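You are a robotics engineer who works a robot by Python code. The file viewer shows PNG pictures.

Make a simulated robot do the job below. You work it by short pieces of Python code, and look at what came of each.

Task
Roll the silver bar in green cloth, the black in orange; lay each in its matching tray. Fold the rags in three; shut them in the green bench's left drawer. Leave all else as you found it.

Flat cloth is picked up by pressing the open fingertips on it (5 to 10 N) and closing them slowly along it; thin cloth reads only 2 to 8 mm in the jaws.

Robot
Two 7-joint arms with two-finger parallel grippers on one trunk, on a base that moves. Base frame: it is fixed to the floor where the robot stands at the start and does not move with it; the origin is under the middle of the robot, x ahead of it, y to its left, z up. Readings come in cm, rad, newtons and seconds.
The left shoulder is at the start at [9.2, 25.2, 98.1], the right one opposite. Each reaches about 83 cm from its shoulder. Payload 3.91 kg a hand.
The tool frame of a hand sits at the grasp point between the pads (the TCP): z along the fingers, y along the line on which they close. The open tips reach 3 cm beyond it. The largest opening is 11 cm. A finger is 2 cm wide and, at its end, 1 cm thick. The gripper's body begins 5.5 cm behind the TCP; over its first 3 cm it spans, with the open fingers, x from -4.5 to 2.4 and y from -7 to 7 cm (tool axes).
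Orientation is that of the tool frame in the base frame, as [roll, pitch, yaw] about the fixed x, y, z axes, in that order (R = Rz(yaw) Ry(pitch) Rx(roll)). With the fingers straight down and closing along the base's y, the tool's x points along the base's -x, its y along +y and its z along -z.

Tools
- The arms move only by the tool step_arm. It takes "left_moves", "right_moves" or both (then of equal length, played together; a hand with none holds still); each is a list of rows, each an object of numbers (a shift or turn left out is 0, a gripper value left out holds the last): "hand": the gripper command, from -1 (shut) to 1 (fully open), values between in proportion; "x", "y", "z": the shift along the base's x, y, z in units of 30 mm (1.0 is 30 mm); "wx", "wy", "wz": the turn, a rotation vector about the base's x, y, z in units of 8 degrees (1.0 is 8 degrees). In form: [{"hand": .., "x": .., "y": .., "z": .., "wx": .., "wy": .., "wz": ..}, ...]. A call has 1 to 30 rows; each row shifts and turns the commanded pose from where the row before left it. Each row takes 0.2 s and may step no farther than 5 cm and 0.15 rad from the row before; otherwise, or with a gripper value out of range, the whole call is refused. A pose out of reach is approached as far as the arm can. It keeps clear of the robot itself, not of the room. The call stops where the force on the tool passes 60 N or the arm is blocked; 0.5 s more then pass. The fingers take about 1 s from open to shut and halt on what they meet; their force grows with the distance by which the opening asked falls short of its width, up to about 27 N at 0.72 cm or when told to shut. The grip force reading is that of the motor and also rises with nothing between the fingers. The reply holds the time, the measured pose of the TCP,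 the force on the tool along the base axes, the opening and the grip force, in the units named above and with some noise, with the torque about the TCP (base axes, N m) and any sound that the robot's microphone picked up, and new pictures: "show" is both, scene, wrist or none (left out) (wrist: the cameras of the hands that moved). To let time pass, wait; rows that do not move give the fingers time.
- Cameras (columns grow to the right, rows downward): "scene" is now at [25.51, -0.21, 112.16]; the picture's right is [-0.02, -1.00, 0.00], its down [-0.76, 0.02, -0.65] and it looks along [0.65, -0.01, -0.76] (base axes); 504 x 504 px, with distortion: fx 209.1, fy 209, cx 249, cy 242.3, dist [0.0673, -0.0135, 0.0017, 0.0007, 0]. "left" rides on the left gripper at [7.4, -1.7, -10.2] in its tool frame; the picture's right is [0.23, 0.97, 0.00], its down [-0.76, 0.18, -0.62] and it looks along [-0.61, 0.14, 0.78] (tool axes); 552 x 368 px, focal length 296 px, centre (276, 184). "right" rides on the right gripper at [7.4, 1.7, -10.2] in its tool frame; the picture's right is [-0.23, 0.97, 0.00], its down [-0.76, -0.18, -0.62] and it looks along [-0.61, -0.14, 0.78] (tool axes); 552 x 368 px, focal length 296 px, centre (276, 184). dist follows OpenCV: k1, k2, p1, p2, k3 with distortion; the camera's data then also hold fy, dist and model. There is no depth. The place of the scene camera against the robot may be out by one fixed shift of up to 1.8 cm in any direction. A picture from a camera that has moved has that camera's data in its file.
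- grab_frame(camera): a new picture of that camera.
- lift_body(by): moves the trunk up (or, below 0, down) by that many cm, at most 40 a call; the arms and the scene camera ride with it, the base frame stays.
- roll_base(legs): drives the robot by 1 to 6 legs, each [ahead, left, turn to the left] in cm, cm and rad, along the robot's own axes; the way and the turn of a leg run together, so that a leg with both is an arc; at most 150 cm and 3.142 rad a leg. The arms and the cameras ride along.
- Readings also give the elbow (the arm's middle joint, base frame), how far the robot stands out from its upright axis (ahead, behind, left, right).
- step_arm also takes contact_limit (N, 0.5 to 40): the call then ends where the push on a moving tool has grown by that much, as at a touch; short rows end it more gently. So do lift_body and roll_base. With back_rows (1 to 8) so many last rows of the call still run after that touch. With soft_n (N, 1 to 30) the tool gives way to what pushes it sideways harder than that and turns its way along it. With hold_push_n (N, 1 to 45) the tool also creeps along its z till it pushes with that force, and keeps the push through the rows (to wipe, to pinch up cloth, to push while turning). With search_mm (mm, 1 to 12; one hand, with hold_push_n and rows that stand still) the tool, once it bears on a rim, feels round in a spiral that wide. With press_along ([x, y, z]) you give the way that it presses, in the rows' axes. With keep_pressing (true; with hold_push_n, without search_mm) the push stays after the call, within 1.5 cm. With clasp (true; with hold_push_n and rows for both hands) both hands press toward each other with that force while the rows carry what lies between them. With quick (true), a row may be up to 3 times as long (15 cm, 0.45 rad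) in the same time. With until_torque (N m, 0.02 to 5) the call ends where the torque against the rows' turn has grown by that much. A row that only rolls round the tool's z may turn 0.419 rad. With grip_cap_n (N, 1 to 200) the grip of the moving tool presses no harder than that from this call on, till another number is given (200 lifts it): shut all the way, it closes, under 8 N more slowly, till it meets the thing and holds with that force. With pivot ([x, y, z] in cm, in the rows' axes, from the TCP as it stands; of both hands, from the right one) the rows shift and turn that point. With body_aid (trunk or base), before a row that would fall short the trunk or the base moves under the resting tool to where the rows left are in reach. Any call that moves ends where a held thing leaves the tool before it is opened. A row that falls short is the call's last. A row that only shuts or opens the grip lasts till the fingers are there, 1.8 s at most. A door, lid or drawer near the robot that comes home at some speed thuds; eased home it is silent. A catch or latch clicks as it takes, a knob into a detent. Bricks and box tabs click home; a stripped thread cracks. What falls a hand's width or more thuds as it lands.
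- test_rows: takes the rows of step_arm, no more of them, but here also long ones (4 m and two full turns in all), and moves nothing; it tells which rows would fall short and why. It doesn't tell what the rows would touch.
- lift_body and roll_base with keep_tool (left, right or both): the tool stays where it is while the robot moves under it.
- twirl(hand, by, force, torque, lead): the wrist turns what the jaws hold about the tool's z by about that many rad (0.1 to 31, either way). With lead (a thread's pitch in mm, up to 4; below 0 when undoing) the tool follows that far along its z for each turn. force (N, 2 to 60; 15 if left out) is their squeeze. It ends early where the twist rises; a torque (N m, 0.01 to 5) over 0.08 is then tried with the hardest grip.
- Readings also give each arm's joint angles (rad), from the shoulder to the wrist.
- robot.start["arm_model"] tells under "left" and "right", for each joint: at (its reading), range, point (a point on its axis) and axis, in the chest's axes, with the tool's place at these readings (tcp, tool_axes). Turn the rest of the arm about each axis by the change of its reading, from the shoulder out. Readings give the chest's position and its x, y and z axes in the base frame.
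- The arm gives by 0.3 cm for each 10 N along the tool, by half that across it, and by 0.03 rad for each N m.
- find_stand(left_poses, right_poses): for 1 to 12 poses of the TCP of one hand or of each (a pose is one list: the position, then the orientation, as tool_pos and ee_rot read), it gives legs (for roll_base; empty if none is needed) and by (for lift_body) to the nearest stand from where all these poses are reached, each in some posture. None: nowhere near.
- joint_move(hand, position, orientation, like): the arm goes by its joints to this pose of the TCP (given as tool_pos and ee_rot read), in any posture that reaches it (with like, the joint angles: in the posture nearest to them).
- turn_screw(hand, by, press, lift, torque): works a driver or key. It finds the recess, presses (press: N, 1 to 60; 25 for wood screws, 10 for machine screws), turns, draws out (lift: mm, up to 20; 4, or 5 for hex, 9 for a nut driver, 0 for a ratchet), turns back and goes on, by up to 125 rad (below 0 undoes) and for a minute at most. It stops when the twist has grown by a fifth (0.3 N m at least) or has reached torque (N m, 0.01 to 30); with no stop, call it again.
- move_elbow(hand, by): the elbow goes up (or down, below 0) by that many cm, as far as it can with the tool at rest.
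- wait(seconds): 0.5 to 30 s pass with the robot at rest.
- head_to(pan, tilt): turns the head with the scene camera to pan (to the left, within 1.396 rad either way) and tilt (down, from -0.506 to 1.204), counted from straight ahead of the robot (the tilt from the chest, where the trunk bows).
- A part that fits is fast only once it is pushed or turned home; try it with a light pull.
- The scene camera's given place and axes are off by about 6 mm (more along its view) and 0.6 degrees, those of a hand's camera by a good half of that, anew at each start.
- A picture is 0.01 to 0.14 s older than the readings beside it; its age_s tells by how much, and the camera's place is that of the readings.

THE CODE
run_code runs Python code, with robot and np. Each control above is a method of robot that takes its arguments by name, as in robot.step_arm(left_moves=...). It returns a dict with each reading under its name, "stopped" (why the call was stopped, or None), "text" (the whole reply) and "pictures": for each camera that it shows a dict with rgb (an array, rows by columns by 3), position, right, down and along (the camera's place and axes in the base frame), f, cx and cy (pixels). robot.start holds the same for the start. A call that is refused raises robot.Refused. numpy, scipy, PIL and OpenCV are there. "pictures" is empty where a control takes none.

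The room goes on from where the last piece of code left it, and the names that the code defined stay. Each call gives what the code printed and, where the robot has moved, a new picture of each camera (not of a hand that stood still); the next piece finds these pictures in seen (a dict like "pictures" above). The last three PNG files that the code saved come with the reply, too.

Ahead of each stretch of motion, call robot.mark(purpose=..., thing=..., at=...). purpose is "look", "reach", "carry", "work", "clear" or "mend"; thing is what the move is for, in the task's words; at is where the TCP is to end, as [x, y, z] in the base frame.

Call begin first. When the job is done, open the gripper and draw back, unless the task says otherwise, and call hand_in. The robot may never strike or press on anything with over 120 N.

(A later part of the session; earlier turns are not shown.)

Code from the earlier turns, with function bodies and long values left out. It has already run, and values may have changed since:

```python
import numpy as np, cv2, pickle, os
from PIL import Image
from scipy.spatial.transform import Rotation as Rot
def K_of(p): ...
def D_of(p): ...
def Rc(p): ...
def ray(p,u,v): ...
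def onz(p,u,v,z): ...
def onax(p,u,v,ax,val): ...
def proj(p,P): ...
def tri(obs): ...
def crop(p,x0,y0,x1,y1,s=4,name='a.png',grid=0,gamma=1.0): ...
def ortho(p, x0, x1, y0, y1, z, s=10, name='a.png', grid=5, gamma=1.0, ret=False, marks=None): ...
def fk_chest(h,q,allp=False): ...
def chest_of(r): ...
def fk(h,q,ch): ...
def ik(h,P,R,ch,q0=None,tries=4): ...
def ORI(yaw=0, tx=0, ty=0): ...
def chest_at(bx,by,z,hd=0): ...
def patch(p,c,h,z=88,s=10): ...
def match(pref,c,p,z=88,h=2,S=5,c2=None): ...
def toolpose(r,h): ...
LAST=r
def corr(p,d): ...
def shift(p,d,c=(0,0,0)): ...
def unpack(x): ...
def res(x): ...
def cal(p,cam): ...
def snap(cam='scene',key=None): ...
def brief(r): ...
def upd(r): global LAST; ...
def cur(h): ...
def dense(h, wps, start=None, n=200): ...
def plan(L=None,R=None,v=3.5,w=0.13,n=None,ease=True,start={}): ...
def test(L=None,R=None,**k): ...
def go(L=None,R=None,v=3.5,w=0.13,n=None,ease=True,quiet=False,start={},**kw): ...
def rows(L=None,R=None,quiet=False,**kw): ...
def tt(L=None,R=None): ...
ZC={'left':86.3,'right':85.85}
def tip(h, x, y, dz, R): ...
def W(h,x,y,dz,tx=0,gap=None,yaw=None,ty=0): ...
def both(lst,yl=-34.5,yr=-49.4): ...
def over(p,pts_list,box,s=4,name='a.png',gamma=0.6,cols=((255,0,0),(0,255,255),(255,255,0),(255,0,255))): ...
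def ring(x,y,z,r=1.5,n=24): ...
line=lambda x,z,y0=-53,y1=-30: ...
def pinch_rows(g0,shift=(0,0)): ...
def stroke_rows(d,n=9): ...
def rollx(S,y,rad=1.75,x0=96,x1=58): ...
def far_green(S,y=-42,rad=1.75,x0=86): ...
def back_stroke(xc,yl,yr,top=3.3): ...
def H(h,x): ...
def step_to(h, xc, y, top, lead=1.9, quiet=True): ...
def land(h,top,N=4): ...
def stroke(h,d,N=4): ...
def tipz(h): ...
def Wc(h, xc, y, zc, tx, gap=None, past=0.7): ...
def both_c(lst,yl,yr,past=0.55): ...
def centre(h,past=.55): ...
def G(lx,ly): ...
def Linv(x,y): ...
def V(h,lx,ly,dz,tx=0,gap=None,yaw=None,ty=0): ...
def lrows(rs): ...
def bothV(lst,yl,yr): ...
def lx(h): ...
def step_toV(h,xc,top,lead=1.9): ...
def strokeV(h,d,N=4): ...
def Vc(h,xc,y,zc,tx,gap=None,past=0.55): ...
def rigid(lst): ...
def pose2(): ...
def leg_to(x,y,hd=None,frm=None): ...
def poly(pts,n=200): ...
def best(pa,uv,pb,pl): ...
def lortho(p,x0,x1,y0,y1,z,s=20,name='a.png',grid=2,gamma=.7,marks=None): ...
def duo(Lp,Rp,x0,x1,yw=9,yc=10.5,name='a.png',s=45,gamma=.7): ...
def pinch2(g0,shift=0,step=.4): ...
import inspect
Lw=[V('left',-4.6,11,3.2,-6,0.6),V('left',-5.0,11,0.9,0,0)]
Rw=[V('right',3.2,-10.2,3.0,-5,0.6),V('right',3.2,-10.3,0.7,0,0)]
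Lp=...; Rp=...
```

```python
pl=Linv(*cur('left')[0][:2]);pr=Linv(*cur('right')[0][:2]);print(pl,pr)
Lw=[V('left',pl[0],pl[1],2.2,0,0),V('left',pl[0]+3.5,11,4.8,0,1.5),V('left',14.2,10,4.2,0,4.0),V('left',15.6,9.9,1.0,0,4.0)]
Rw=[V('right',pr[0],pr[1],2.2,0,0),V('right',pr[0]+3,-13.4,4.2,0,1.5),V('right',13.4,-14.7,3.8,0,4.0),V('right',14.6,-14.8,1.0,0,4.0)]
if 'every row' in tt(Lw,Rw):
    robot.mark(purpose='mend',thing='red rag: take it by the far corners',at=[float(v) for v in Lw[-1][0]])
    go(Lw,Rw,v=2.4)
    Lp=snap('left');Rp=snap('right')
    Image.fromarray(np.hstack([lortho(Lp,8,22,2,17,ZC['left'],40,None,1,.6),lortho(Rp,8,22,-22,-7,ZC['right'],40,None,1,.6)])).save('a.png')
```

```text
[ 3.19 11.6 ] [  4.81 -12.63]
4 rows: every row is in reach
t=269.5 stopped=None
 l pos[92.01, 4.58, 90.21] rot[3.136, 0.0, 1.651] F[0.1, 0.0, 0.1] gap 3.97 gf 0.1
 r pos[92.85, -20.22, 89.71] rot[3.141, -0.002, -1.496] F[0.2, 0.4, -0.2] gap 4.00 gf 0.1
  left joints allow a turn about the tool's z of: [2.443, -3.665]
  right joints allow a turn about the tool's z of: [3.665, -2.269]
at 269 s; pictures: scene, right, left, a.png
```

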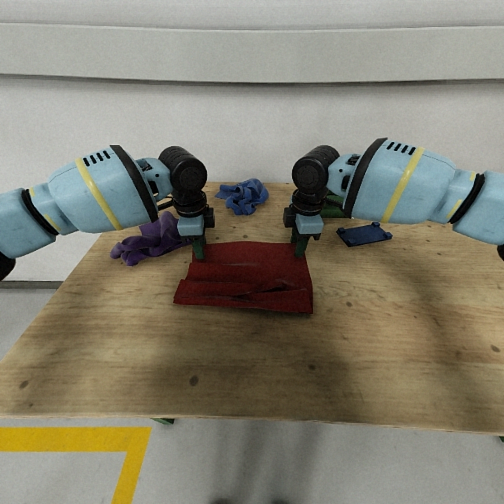

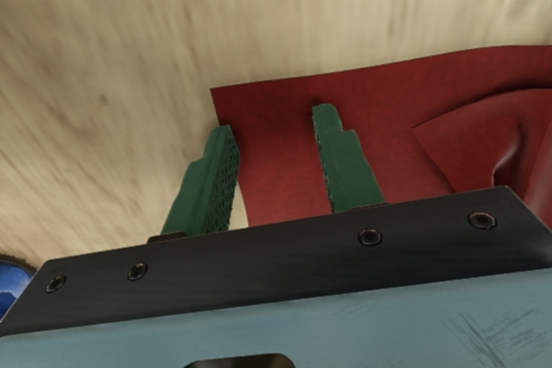

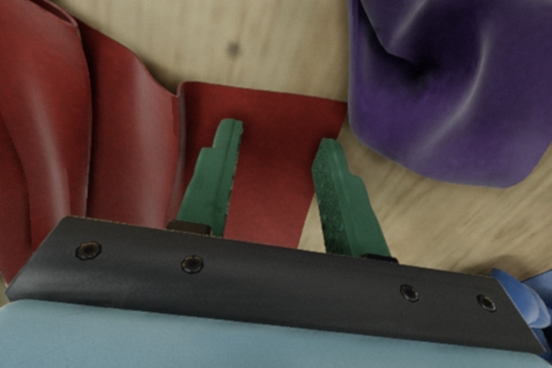

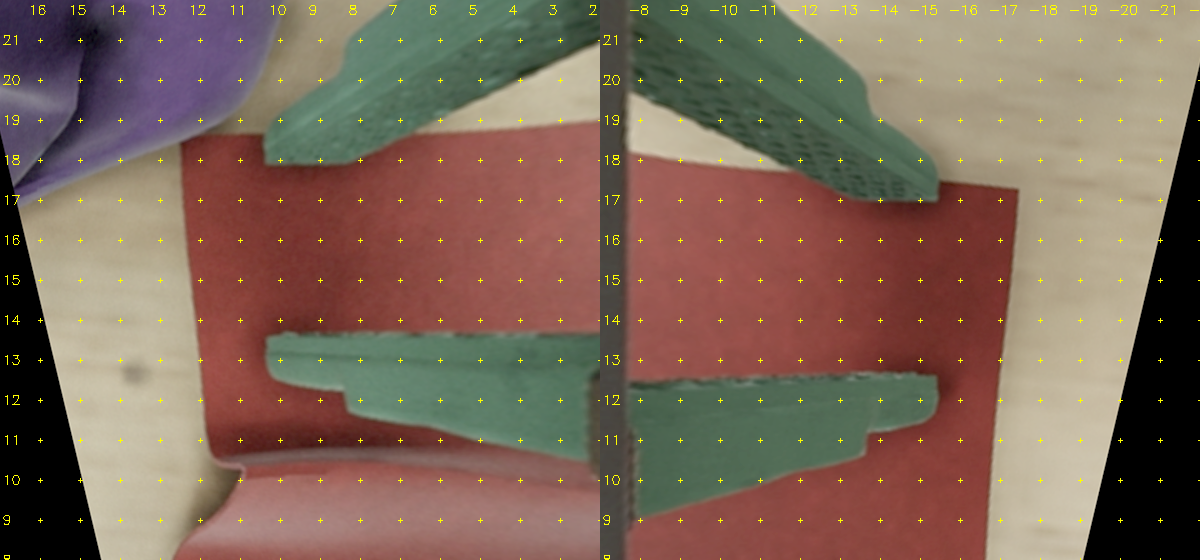

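```python
def edge_pinch(g0,shift,pre=(0,0),step=.45):
    gs=list(np.arange(g0-step,1.25,-step))+[0];n=len(gs)
    ds=np.diff([g0]+gs)/-g0
    return [dict(x=pre[0],y=pre[1]),{},{}]+[dict(gap=float(g),x=shift*d) for g,d in zip(gs,ds)]+[{},{},{}]
pr_=edge_pinch(4.0,-1.7,(.3,0));print(pr_)
r=rows(L=lrows(pr_),R=lrows(pr_),hold_push_n=8)
Lp=snap('left');Rp=snap('right')
Image.fromarray(np.vstack([Lp['rgb'],Rp['rgb']])).save('b.png')
```

```text
[{'x': 0.3, 'y': 0}, {}, {}, {'gap': 3.55, 'x': np.float64(-0.19125000000000006)}, {'gap': 3.0999999999999996, 'x': np.float64(-0.19125000000000006)}, {'gap': 2.6499999999999995, 'x': np.float64(-0.19125000000000006)}, {'gap': 2.1999999999999993, 'x': np.float64(-0.19125000000000006)}, {'gap': 1.7499999999999991, 'x': np.float64(-0.19125000000000006)}, {'gap': 1.299999999999999, 'x': np.float64(-0.19125000000000006)}, {'gap': 0.0, 'x': np.float64(-0.5524999999999995)}, {}, {}, {}]
t=272.2 stopped=None
 l pos[90.76, 4.44, 89.42] rot[3.133, 0.0, 1.649] F[2.0, -1.2, 7.0] gap 0.19 gf 26.9
 r pos[91.6, -20.16, 88.86] rot[-3.136, 0.005, -1.496] F[2.3, 1.3, 9.2] gap 0.30 gf 3.7
  left joints allow a turn about the tool's z of: [2.443, -3.665]
  right joints allow a turn about the tool's z of: [3.665, -2.269]
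at 272 s; pictures: scene, right, left, b.png
```

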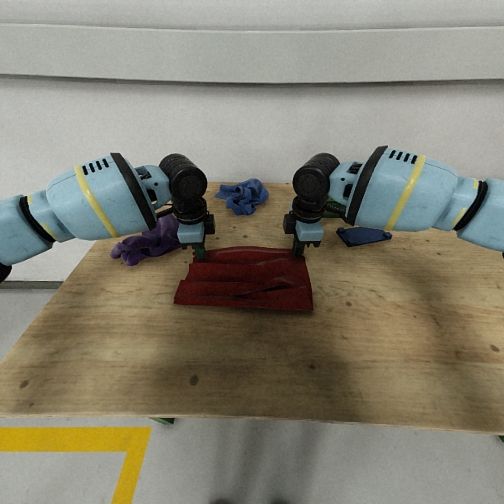

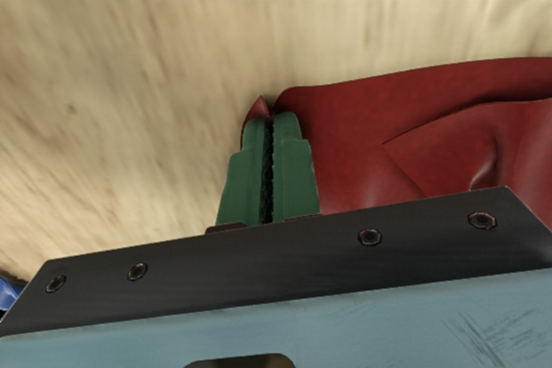

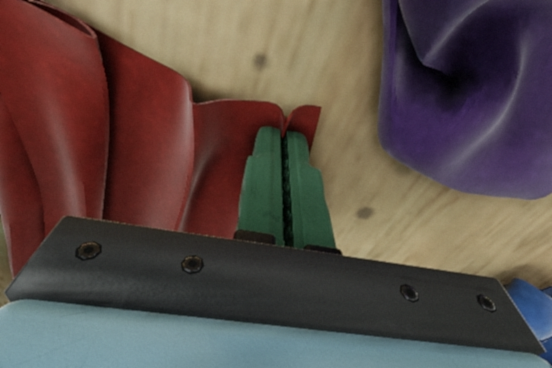

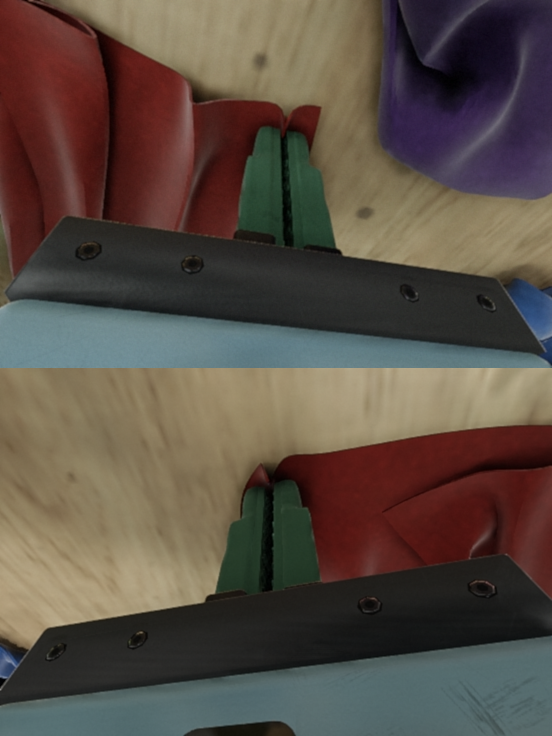

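```python
def PW(x,yc,dz,tx=0,half=12.45,a=0,gap=None,ty=0):
    c,s_=np.cos(np.radians(a)),np.sin(np.radians(a));Rz=Rot.from_rotvec([0,0,np.radians(a)]).as_matrix();o=[]
    for h,sg in(('left',1),('right',-1)):
        R=Rz@ORI(-90*sg,tx,ty*sg);o.append((tip(h,x-sg*half*s_,yc+sg*half*c,dz,R),R,gap))
    return o
def LR(ps): return [p[0] for p in ps],[p[1] for p in ps]
r=rows(L=[dict(z=.4,gap=0),dict(z=.5),{}],R=[dict(z=.4,gap=0),dict(z=.5),{}])
path=[PW(90.5,-8,6,0,12.35,2.5),PW(88,-10,18,0,12.4,1.5),PW(87,-17,29,5,12.45,.5),PW(88,-28,32.5,10,12.5,0)]
if r['right_gripper_force']>20 and 'every row' in tt(*LR(path)):
    robot.mark(purpose='mend',thing='red rag: let it hang open',at=[float(v) for v in path[-1][0][0]])
    go(*LR(path),v=2.6)
    S=snap('scene');crop(S,150,50,504,404,3,'a.png',0,.7)
```

```text
t=273.1 stopped=None
 l pos[90.62, 4.52, 89.86] rot[3.138, -0.002, 1.649] F[0.2, -1.3, 0.2] gap 0.19 gf 26.6
 r pos[91.53, -20.22, 89.36] rot[3.14, 0.003, -1.498] F[0.5, 1.6, -0.3] gap 0.30 gf 3.8
  left joints allow a turn about the tool's z of: [2.443, -3.665]
  right joints allow a turn about the tool's z of: [3.665, -2.269]
at 273 s; pictures: scene, right, left
```

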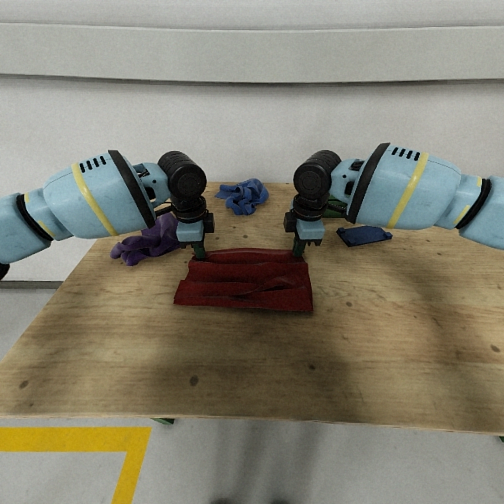

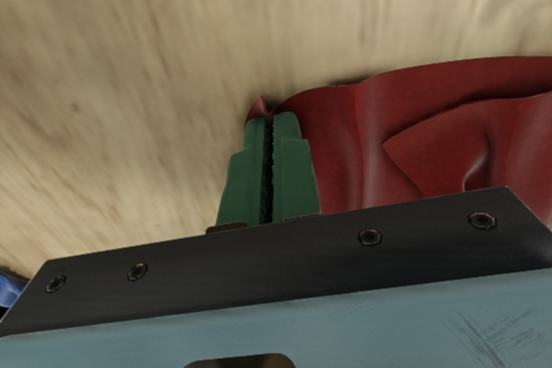

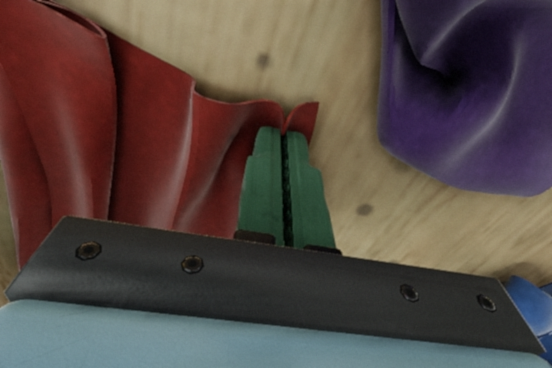

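```python
path=[PW(90.5,-8,6,0,12.25,2.3),PW(88,-10,18,0,12.25,1.5),PW(87,-17,29,5,12.25,.5),PW(88,-28,32.5,10,12.3,0)]
if 'every row' in tt(*LR(path)):
    robot.mark(purpose='mend',thing='red rag: let it hang open',at=[float(v) for v in path[-1][0][0]])
    go(*LR(path),v=2.6)
    S=snap('scene');crop(S,150,50,504,404,3,'a.png',0,.7)
```

```text
10 rows: left hand would fall short: row 10 (row 10: the arm would meet the robot's body; short by 0.4 cm and 0.0 rad; no clear posture reaches the last pose from here; it does with the base 10.0 cm ahead and 0.0 to the left; it does with the tool turned by [0.0, -0.262, 0.0] rad about the base axes; with body_aid the robot looks for a place from which the rows are in reach)
at 273 s; pictures: scene
```

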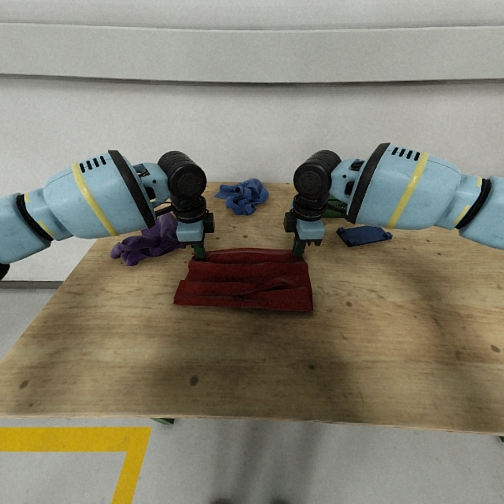

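```python
for yc,x0 in((-26,67),(-22,67),(-18,67)):
    path=[PW(90.5,-8,6,0,12.25,2.3),PW(88,-10,18,5,12.25,1.5),PW(88,(yc-10)/2,28,14,12.25,.5),PW(x0+22,yc,31,20,12.3),PW(x0+11,yc,18,10,12.3),PW(x0-1,yc,8,0,12.3),PW(x0+8,yc,1,0,12.3),PW(x0+19,yc,1,0,12.3),PW(x0+10,yc,8,10,12.3),PW(x0+3,yc,1,35,12.3)]
    print(yc);tt(*LR(path))
```

```text
-26
17 rows: right hand would fall short: row 16, 17 (row 16: joint 4 at its end (1 is at the shoulder); short by 3.1 cm and 0.14 rad; the last pose is in reach with the trunk moved by 10.0 cm; with body_aid the robot looks for a place from which the rows are in reach)
-22
16 rows: right hand would fall short: row 15, 16 (row 15: joint 4 at its end (1 is at the shoulder); short by 0.6 cm and 0.017 rad; the last pose is in reach with the trunk moved by 10.0 cm; with body_aid the robot looks for a place from which the rows are in reach)
-18
16 rows: right hand would fall short: row 15, 16 (row 15: joint 4 at its end (1 is at the shoulder); short by 3.2 cm and 0.14 rad; the last pose is in reach with the trunk moved by 10.0 cm; with body_aid the robot looks for a place from which the rows are in reach)
at 273 s; pictures: scene
```

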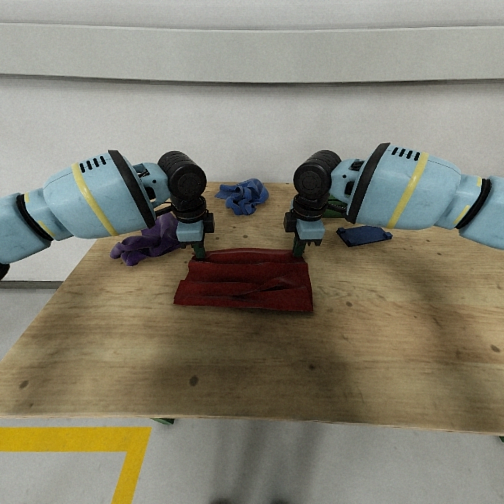

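```python
yc,x0=-26,69
path=[PW(90.5,-8,6,0,12.25,2.3),PW(88.5,-10,18,5,12.25,1.5),PW(89,-18,28,14,12.25,.5),PW(x0+21.5,yc,31.5,20,12.3)]
rest=[PW(x0+11,yc,18,10,12.3),PW(x0-1,yc,8,0,12.3),PW(x0+8,yc,1,0,12.3),PW(x0+19,yc,1,0,12.3),PW(x0+10,yc,8,10,12.3),PW(x0+4,yc,1,28,12.3)]
tt(*LR(path+rest))
if 'every row' in tt(*LR(path)):
    robot.mark(purpose='mend',thing='red rag: let it hang open',at=[float(v) for v in path[-1][0][0]])
    go(*LR(path),v=2.6)
    S=snap('scene');crop(S,150,50,504,404,3,'a.png',0,.7)
```

```text
16 rows: right hand would fall short: row 16 (row 16: joint 4 at its end (1 is at the shoulder); short by 2.2 cm and 0.052 rad; the last pose is in reach with the trunk moved by 5.0 cm; with body_aid the robot looks for a place from which the rows are in reach)
9 rows: every row is in reach
t=277.0 stopped=None
 l pos[89.53, -13.74, 120.65] rot[2.791, 0.0, 1.574] F[-0.1, -0.7, -0.4] gap 0.19 gf 26.9
 r pos[89.41, -38.39, 120.16] rot[-2.794, -0.007, -1.569] F[0.0, 1.4, -0.8] gap 0.27 gf 2.8
  left joints allow a turn about the tool's z of: [2.443, -3.491]
  right joints allow a turn about the tool's z of: [3.84, -2.094]
at 277 s; pictures: scene, right, left, a.png
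```

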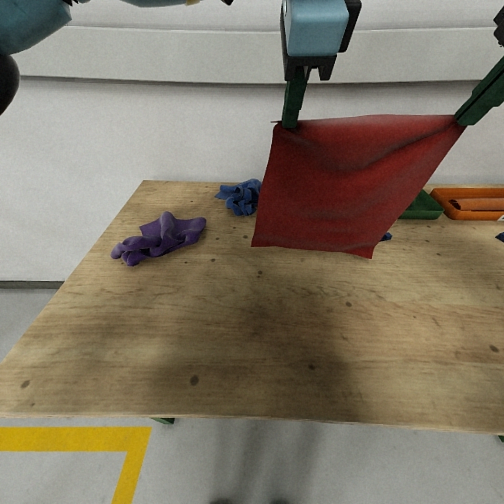

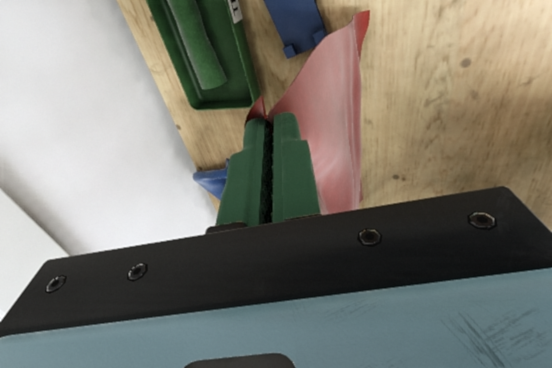

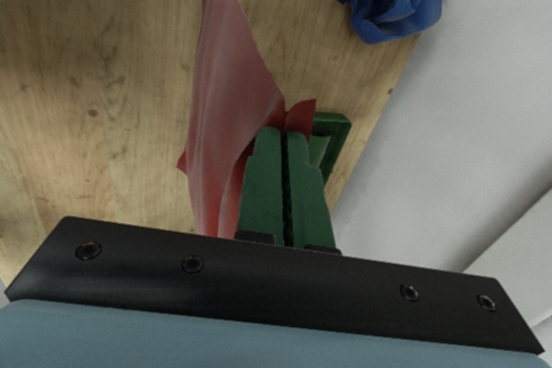

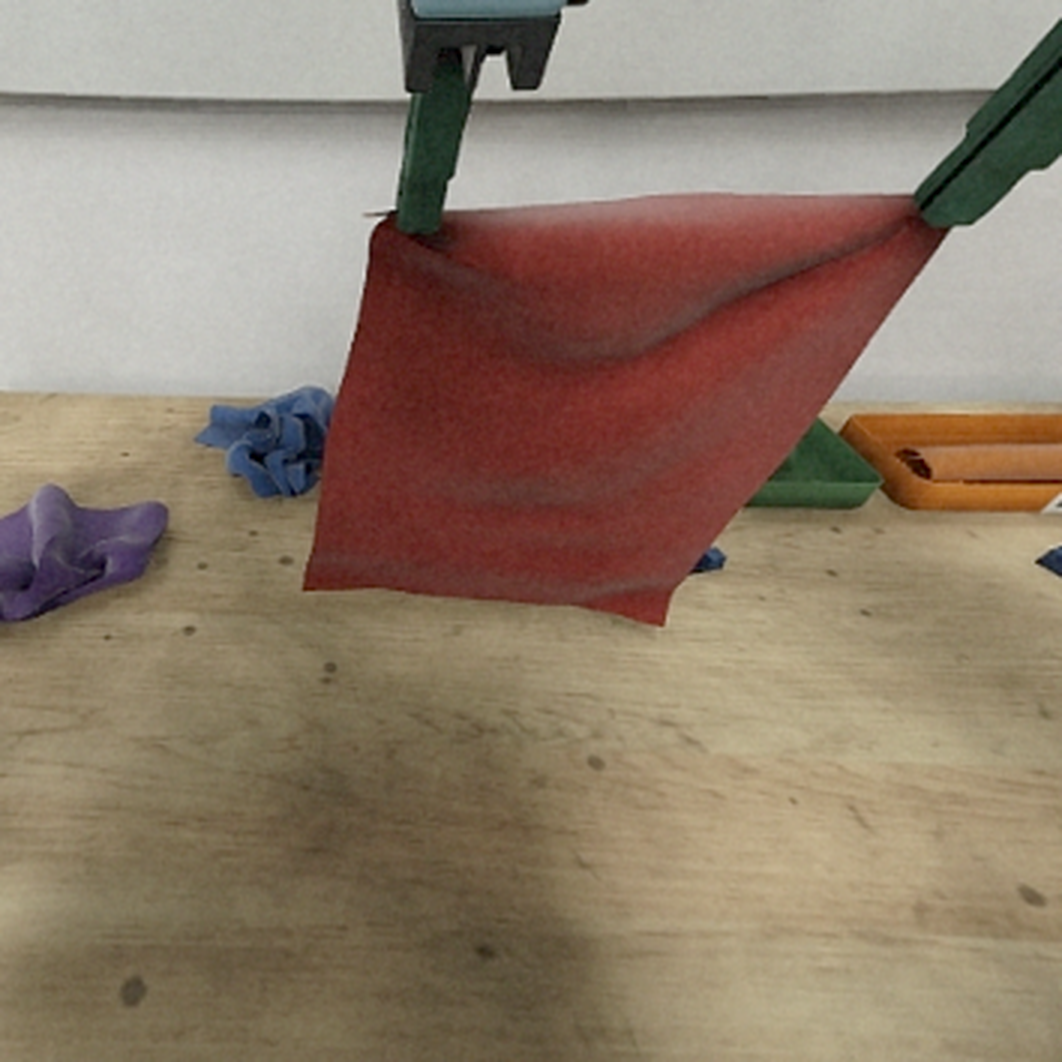

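```python
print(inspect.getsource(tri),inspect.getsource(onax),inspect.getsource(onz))
Lp=snap('left');Rp=snap('right');S=snap('scene')
Image.fromarray(np.vstack([Lp['rgb'],Rp['rgb']])).resize((1104,1472)).save('b.png')
for uv in((251.5,246.5),(371.5,258.5)):
    print([onz(S,*uv,z).round(1) for z in(87,89,91)])
```

```text
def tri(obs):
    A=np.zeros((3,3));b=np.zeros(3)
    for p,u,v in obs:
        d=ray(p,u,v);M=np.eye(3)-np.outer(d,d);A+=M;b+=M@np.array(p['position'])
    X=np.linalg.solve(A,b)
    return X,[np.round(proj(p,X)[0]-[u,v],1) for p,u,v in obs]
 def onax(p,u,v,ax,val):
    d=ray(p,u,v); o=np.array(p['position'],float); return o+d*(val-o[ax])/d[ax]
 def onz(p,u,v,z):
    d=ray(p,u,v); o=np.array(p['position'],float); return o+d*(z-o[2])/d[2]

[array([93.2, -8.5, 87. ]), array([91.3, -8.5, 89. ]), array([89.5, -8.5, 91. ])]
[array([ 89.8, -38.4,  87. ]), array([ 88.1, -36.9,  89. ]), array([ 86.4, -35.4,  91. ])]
at 278 s; pictures: b.png
```

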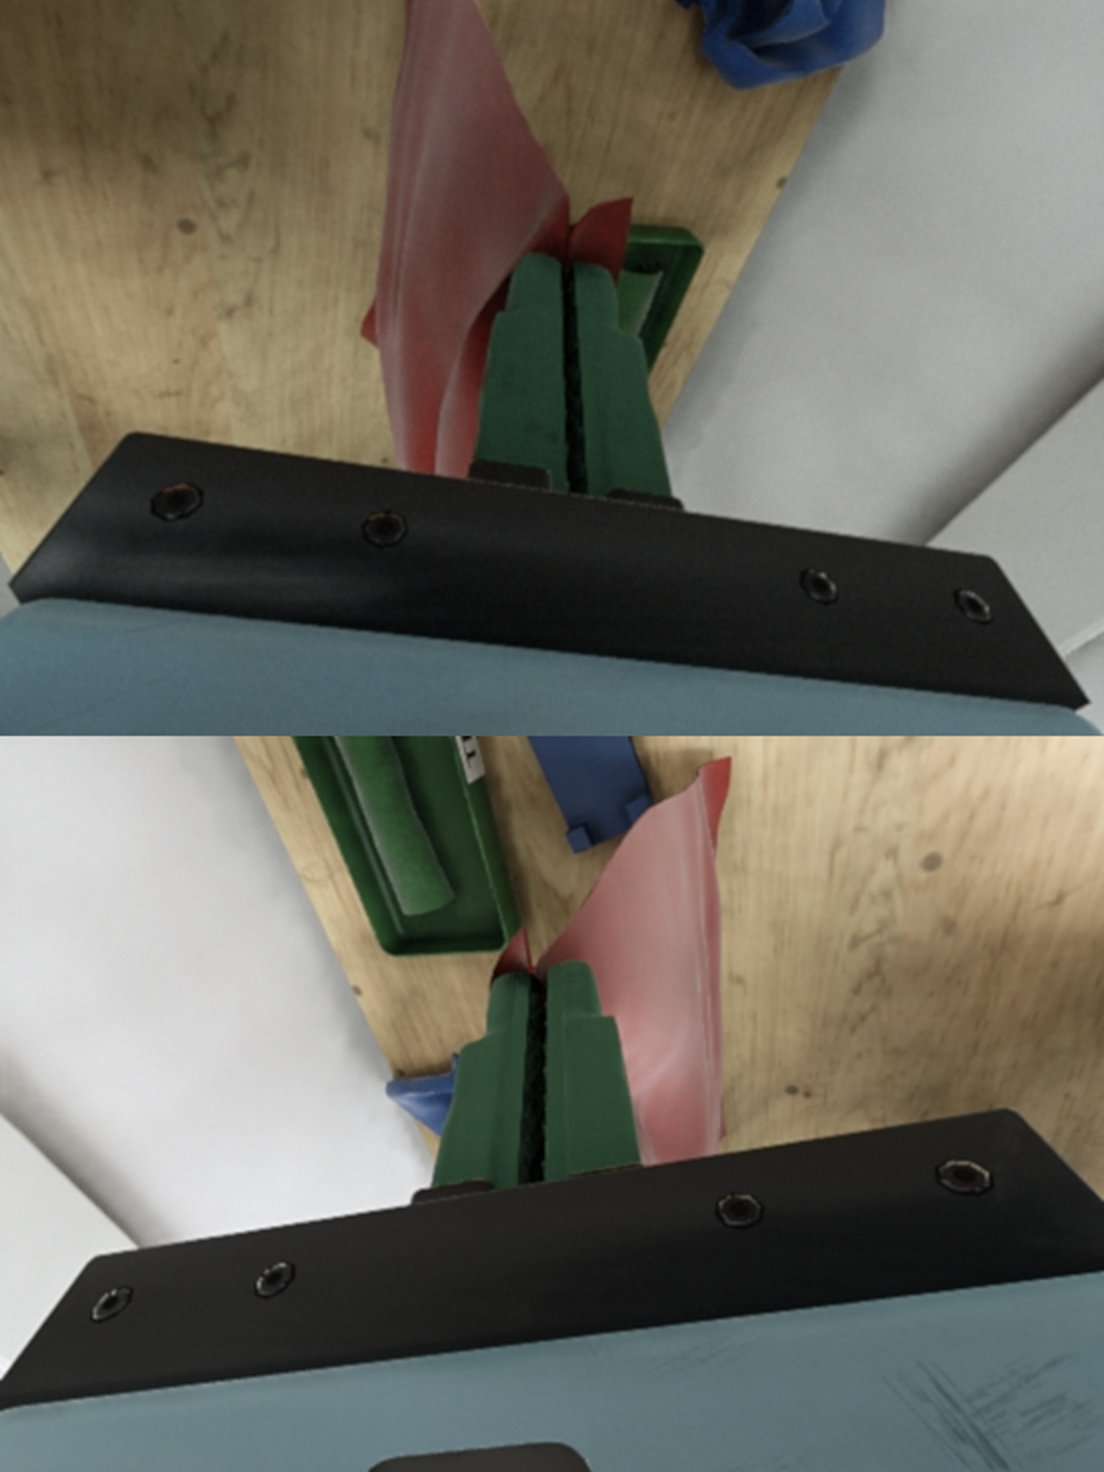

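```python
print(tri([(S,371.5,258.5),(Rp,365.5,10.5)]));print(tri([(S,371.5,258.5),(Rp,365.5,10.5),(Lp,180,166)]))
crop(S,230,200,410,290,6,'a.png',10,.7)
print(S['position'])
```

```text
(array([ 89.38, -37.66,  87.82]), [array([-1.1, -0.9]), array([ 2. , -2.3])])
(array([ 89.56, -37.7 ,  87.72]), [array([-1.4, -1.2]), array([ 0.6, -2.5]), array([-1.5, -0.1])])
[ 54.87  -8.23 127.68]
at 278 s; pictures: a.png
```

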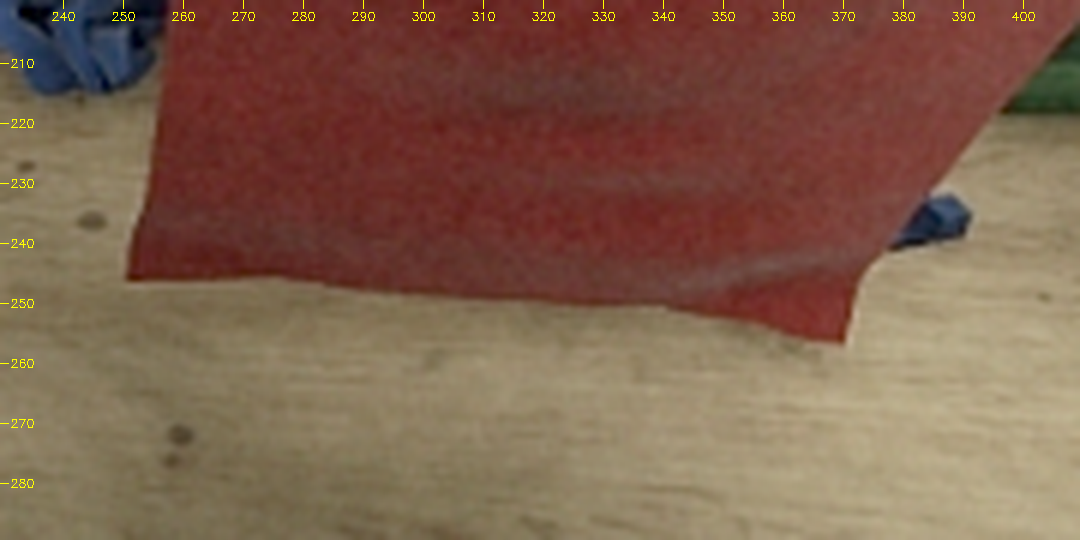

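```python
path=[PW(88.8,yc,29.8,19,12.3),PW(85.5,yc,27.6,17,12.3),PW(77.5,yc,19.5,8,12.3),PW(68,yc,9.5,-4,12.3)]
if 'every row' in tt(*LR(path)):
    robot.mark(purpose='work',thing='red rag: lay it down for the first fold',at=[float(v) for v in path[-1][0][0]])
    go(*LR(path),v=2.0)
    S=snap('scene');Lp=snap('left');Rp=snap('right')
    ortho(S,60,100,-48,-2,86.2,20,'a.png',2,.7)
```

```text
7 rows: every row is in reach
t=281.4 stopped=None
 l pos[68.22, -13.65, 98.77] rot[-3.07, 0.003, 1.574] F[0.1, -0.6, 0.2] gap 0.19 gf 27.1
 r pos[68.27, -38.25, 98.31] rot[3.079, -0.002, -1.574] F[0.4, 0.8, -0.4] gap 0.27 gf 3.5
  left joints allow a turn about the tool's z of: [3.142, -2.793]
  right joints allow a turn about the tool's z of: [3.316, -2.443]
at 281 s; pictures: scene, right, left, a.png
```

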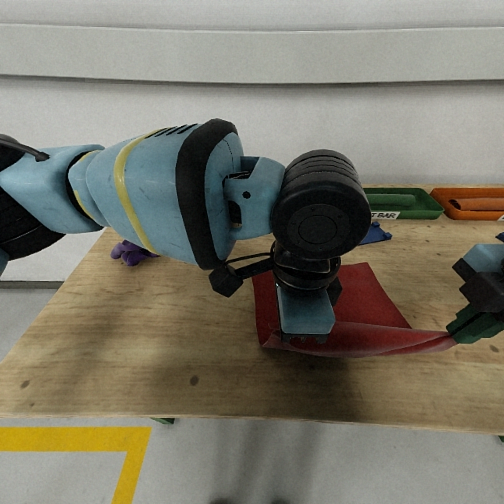

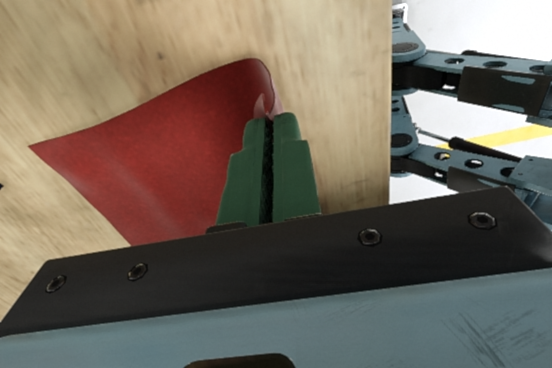

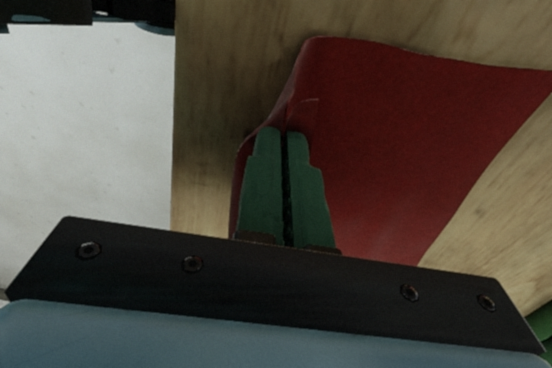

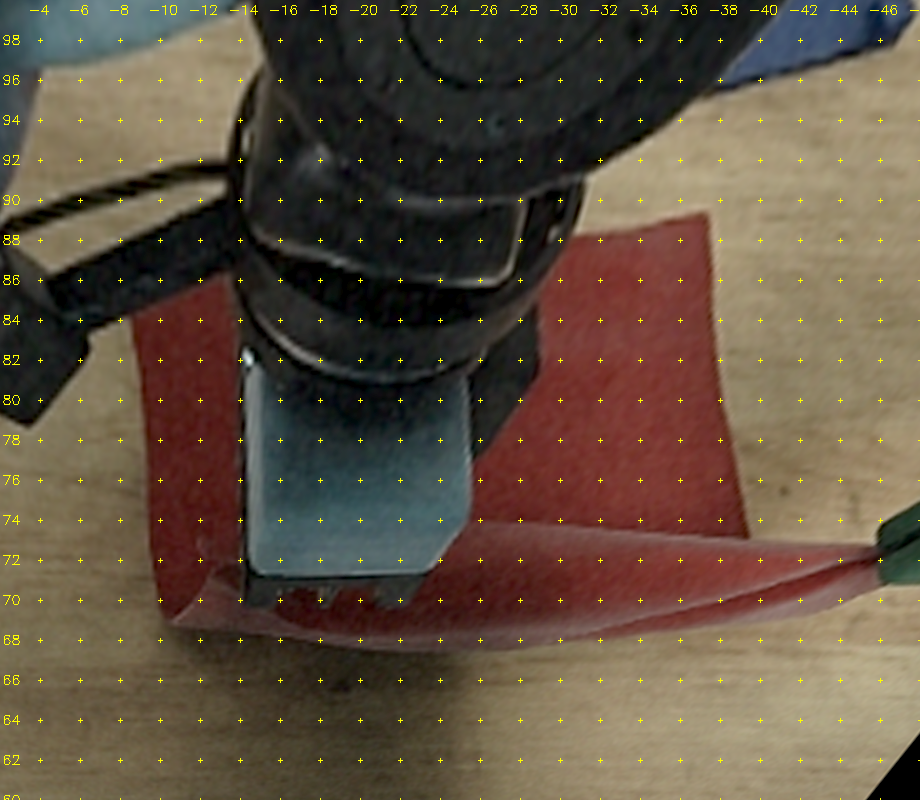

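```python
def duoB(Lp,Rp,x0,x1,yc,hw=20,s=24,name='a.png',dz=0,grid=2,gamma=.6):
    Image.fromarray(np.hstack([ortho(Lp,x0,x1,yc-2,yc+hw+2,ZC['left']+dz,s,None,grid,gamma,ret=True),ortho(Rp,x0,x1,yc-hw-2,yc+2,ZC['right']+dz,s,None,grid,gamma,ret=True)])).save(name)
duoB(Lp,Rp,62,96,-24)
```

```text
at 281 s; pictures: a.png
```

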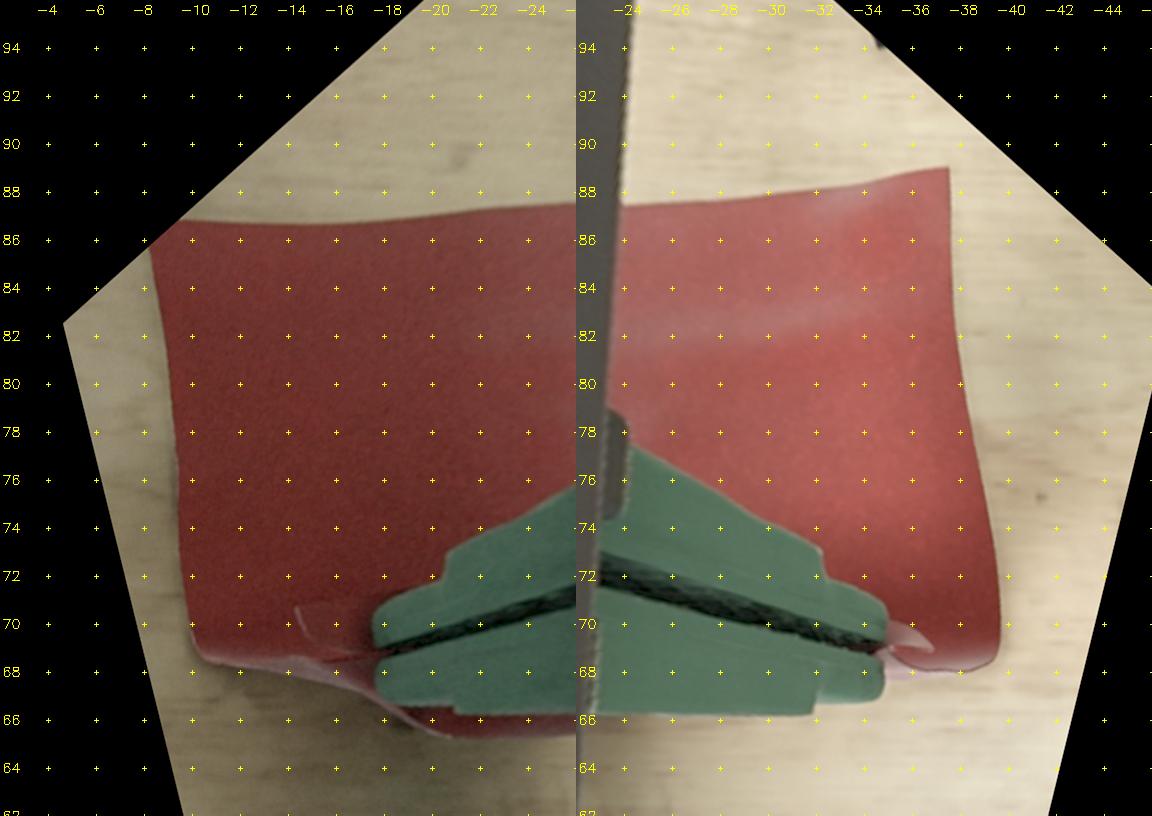

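```python
FR=dict(o=np.array([87.5,-22.9]),a=4.5)
Lw=[V('left',-21.6,11.9,5.9,-4),V('left',-20,12.2,4.2,0),V('left',-17.0,12.25,1.5,3)]
Rw=[V('right',-22,-12.7,7.3,-4),V('right',-19,-12.35,5.4,0),V('right',-15.4,-12.25,1.5,3)]
L2=[V('left',-16.8,12.25,1.9,3,1.8),V('left',-16.0,12.25,4.5,3,2.6),V('left',-8,12.2,6.5,0,4)]
R2=[V('right',-15.2,-12.25,1.9,3,1.8),V('right',-14.4,-12.25,4.5,3,2.6),V('right',-8,-12.2,6.5,0,4)]
if 'every row' in tt(Lw+L2,Rw+R2):
    robot.mark(purpose='work',thing='red rag: first fold',at=[float(v) for v in Lw[-1][0]])
    go(Lw,Rw,v=1.3)
    Lp=snap('left');Rp=snap('right')
    duo(Lp,Rp,-26,-6,10,11,'a.png',36)
    Image.fromarray(np.vstack([Lp['rgb'],Rp['rgb']])).save('b.png')
```

```text
7 rows: every row is in reach
t=284.3 stopped=None
 l pos[69.44, -12.01, 90.76] rot[3.089, 0.0, 1.646] F[0.3, -0.6, 0.0] gap 0.19 gf 27.3
 r pos[72.96, -36.34, 90.29] rot[-3.094, 0.004, -1.494] F[0.3, 0.8, 0.2] gap 0.27 gf 2.9
  left joints allow a turn about the tool's z of: [3.316, -2.793]
  right joints allow a turn about the tool's z of: [3.491, -2.443]
at 284 s; pictures: scene, right, left, a.png, b.png
```

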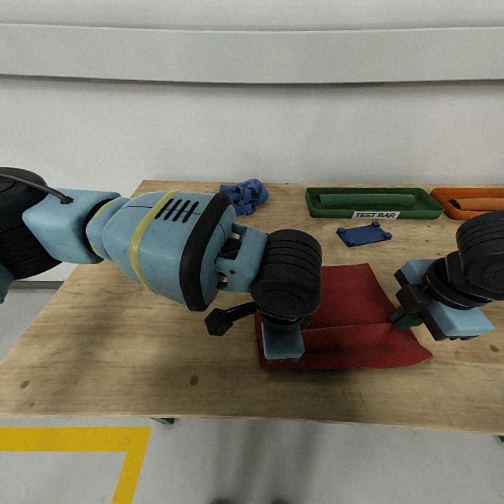

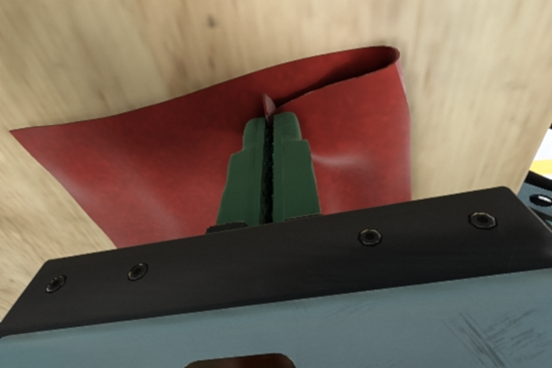

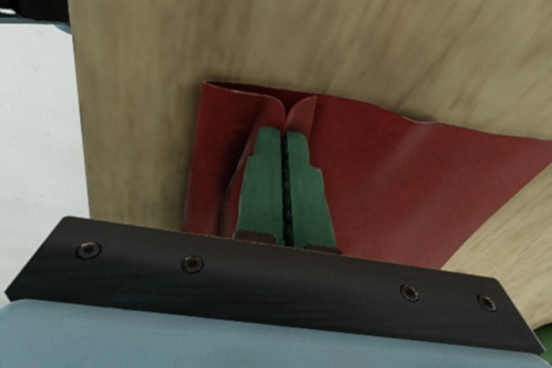

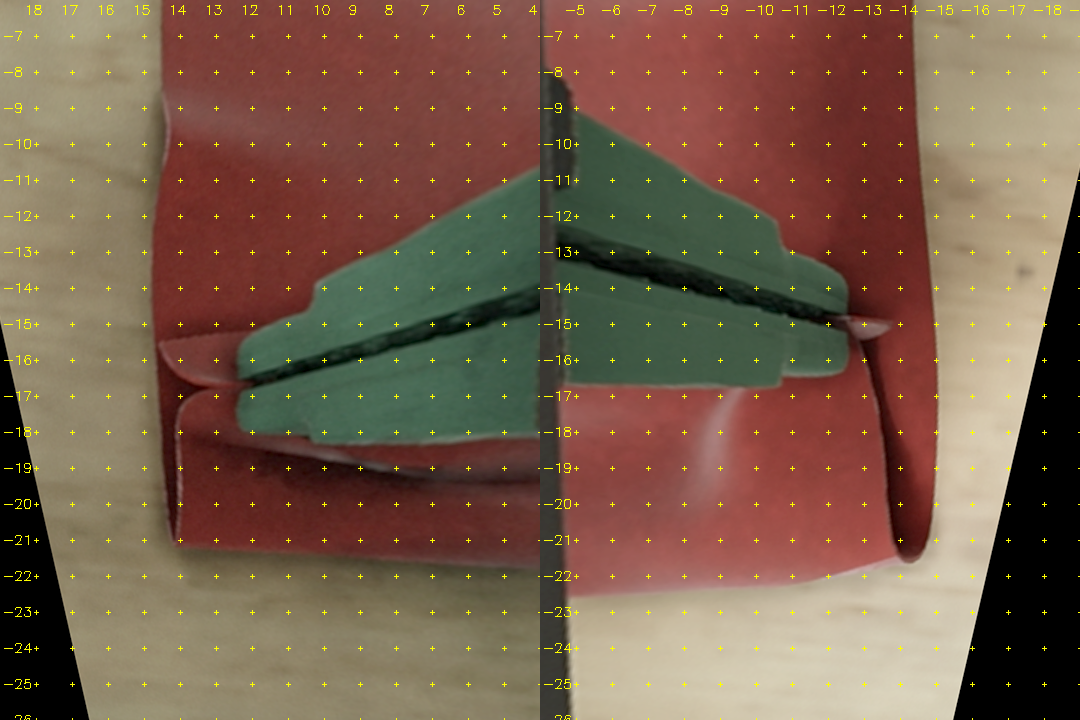

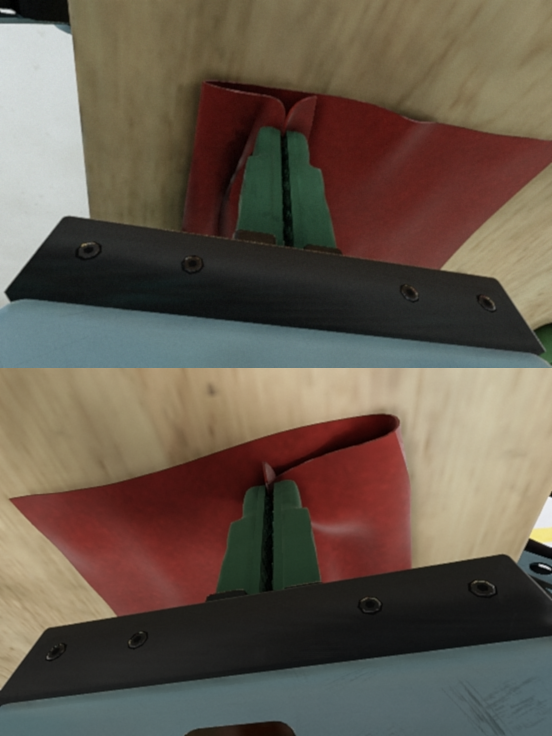

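```python
L2=[V('left',-16.4,12.25,1.8,3,1.8),V('left',-15.4,12.25,4.2,3,2.6),V('left',-8,12.2,6.5,0,3.8)]
R2=[V('right',-14.9,-12.35,1.8,3,1.8),V('right',-14.0,-12.35,4.2,3,2.6),V('right',-8,-12.2,6.5,0,3.8)]
robot.mark(purpose='reach',thing='red rag: free edge',at=[float(v) for v in V('left',-2.5,12,1)[0]])
go(L2[:1],R2[:1],n=3,quiet=True);go(L2[1:],R2[1:],v=2)
S=snap('scene');Lp=snap('left');Rp=snap('right')
duo(Lp,Rp,-26,4,12,10,'a.png',28)
lortho(S,-26,4,-20,20,86.4,22,'c.png',2,.7)
```

```text
t=287.2 stopped=None
 l pos[78.59, -11.38, 95.85] rot[3.14, -0.004, 1.65] F[-0.3, 0.1, 0.1] gap 3.78 gf 0.0
 r pos[80.48, -35.71, 95.33] rot[3.14, -0.003, -1.487] F[0.2, 0.4, -0.4] gap 3.70 gf 0.0
  left joints allow a turn about the tool's z of: [2.967, -2.967]
  right joints allow a turn about the tool's z of: [3.665, -2.269]
at 287 s; pictures: scene, right, left, a.png, c.png
```

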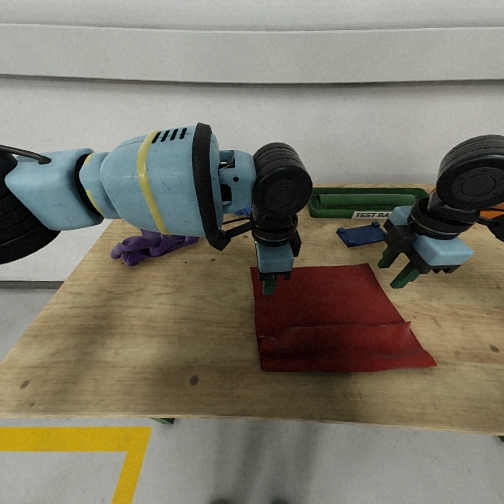

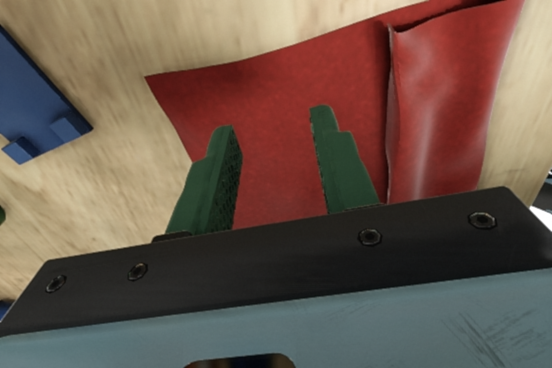

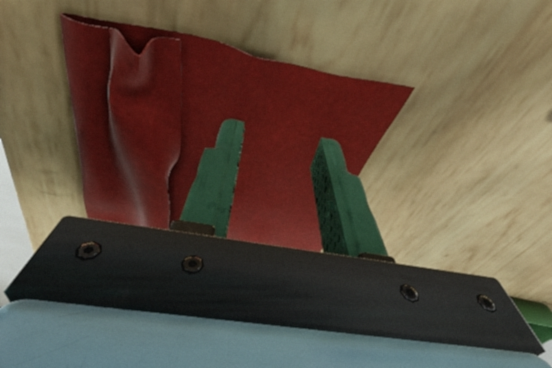

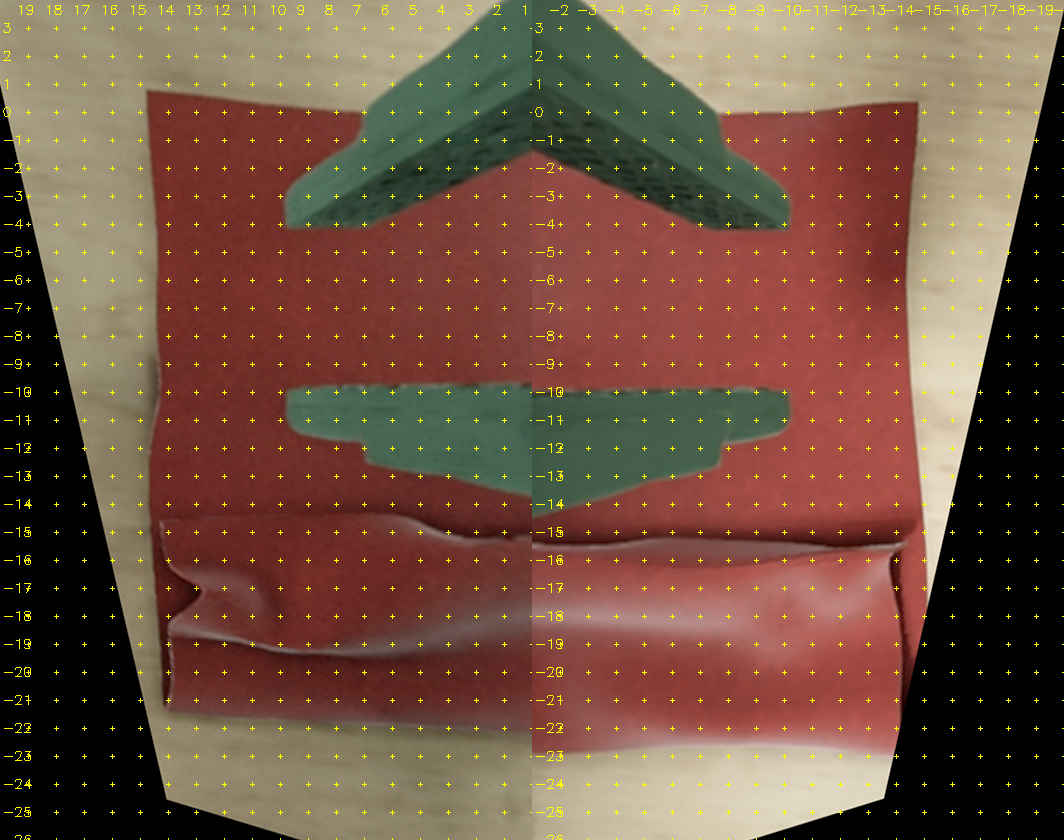

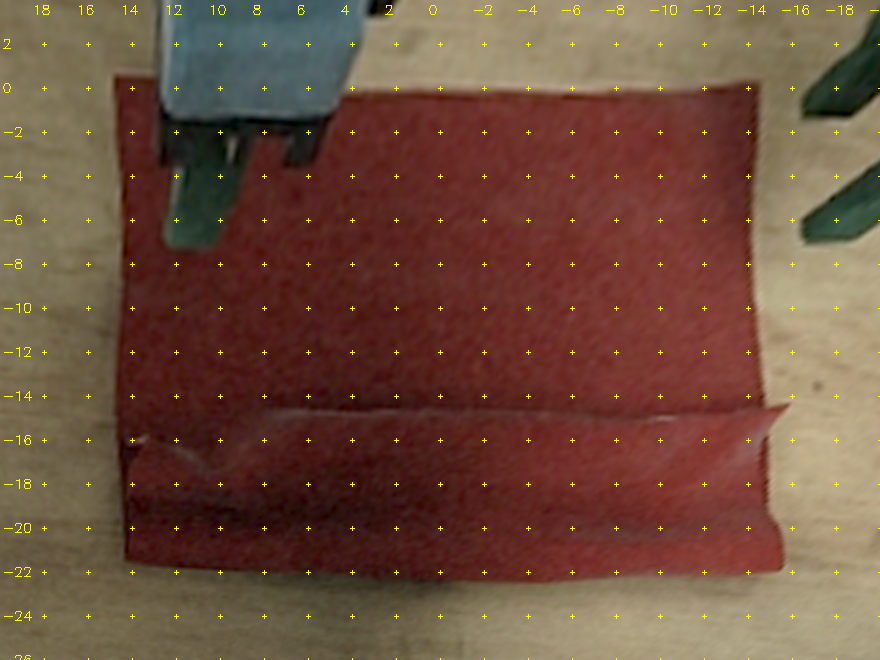

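```python
Lw=[V('left',-16.5,10.3,4.6,0,4.0),V('left',-18.3,10,1.2,0,4.0)]
Rw=[V('right',-17.8,-9,4.8,0,3.8),V('right',-19.4,-8.5,1.2,0,3.8)]
def spread(g0,g1,k=1,n=8):
    return [{},{},{}]+[dict(gap=g0+(g1-g0)*(i+1)/n,x=k*(g1-g0)/2/n) for i in range(n)]+[{}]
if 'every row' in tt(Lw,Rw):
    robot.mark(purpose='work',thing='red rag: smooth the first flap',at=[float(v) for v in Lw[-1][0]])
    go(Lw,Rw,v=2.4,quiet=True)
    rows(L=lrows(spread(4.0,7.0)),R=lrows(spread(3.8,8.3)),hold_push_n=4)
    pl=Linv(*cur('left')[0][:2]);pr=Linv(*cur('right')[0][:2])
    robot.mark(purpose='reach',thing='red rag: free edge',at=[float(v) for v in V('left',-2.5,12,1)[0]])
    go([V('left',pl[0],pl[1],2.5,0,7.0),V('left',pl[0]+2.5,11,5.5,0,5.5),V('left',-8,12.2,6.0,0,3.8)],[V('right',pr[0],pr[1],2.5,0,8.3),V('right',pr[0]+2.5,-10,5.5,0,6.2),V('right',-8,-12.2,6.0,0,3.8)],v=2.2)
    S=snap('scene');Lp=snap('left');Rp=snap('right')
    duo(Lp,Rp,-26,4,12,10,'a.png',28)
    lortho(S,-26,4,-20,20,86.4,22,'c.png',2,.7)
```

```text
4 rows: every row is in reach
t=292.1 stopped=None
 l pos[69.92, -14.3, 89.34] rot[3.138, 0.0, 1.65] F[-1.1, 0.1, 3.1] gap 6.99 gf 0.0
 r pos[71.06, -32.73, 88.97] rot[3.138, 0.0, -1.496] F[-1.0, 0.2, 3.1] gap 8.26 gf 0.1
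  left joints allow a turn about the tool's z of: [3.142, -2.793]
  right joints allow a turn about the tool's z of: [3.316, -2.618]
t=294.3 stopped=None
 l pos[78.66, -11.29, 95.16] rot[-3.138, 0.003, 1.651] F[0.0, 0.1, 0.2] gap 3.70 gf 0.0
 r pos[80.5, -35.67, 94.73] rot[-3.135, 0.002, -1.489] F[0.1, 0.4, -0.3] gap 3.83 gf 0.1
  left joints allow a turn about the tool's z of: [2.967, -2.967]
  right joints allow a turn about the tool's z of: [3.665, -2.269]
at 294 s; pictures: scene, right, left, a.png, c.png
```

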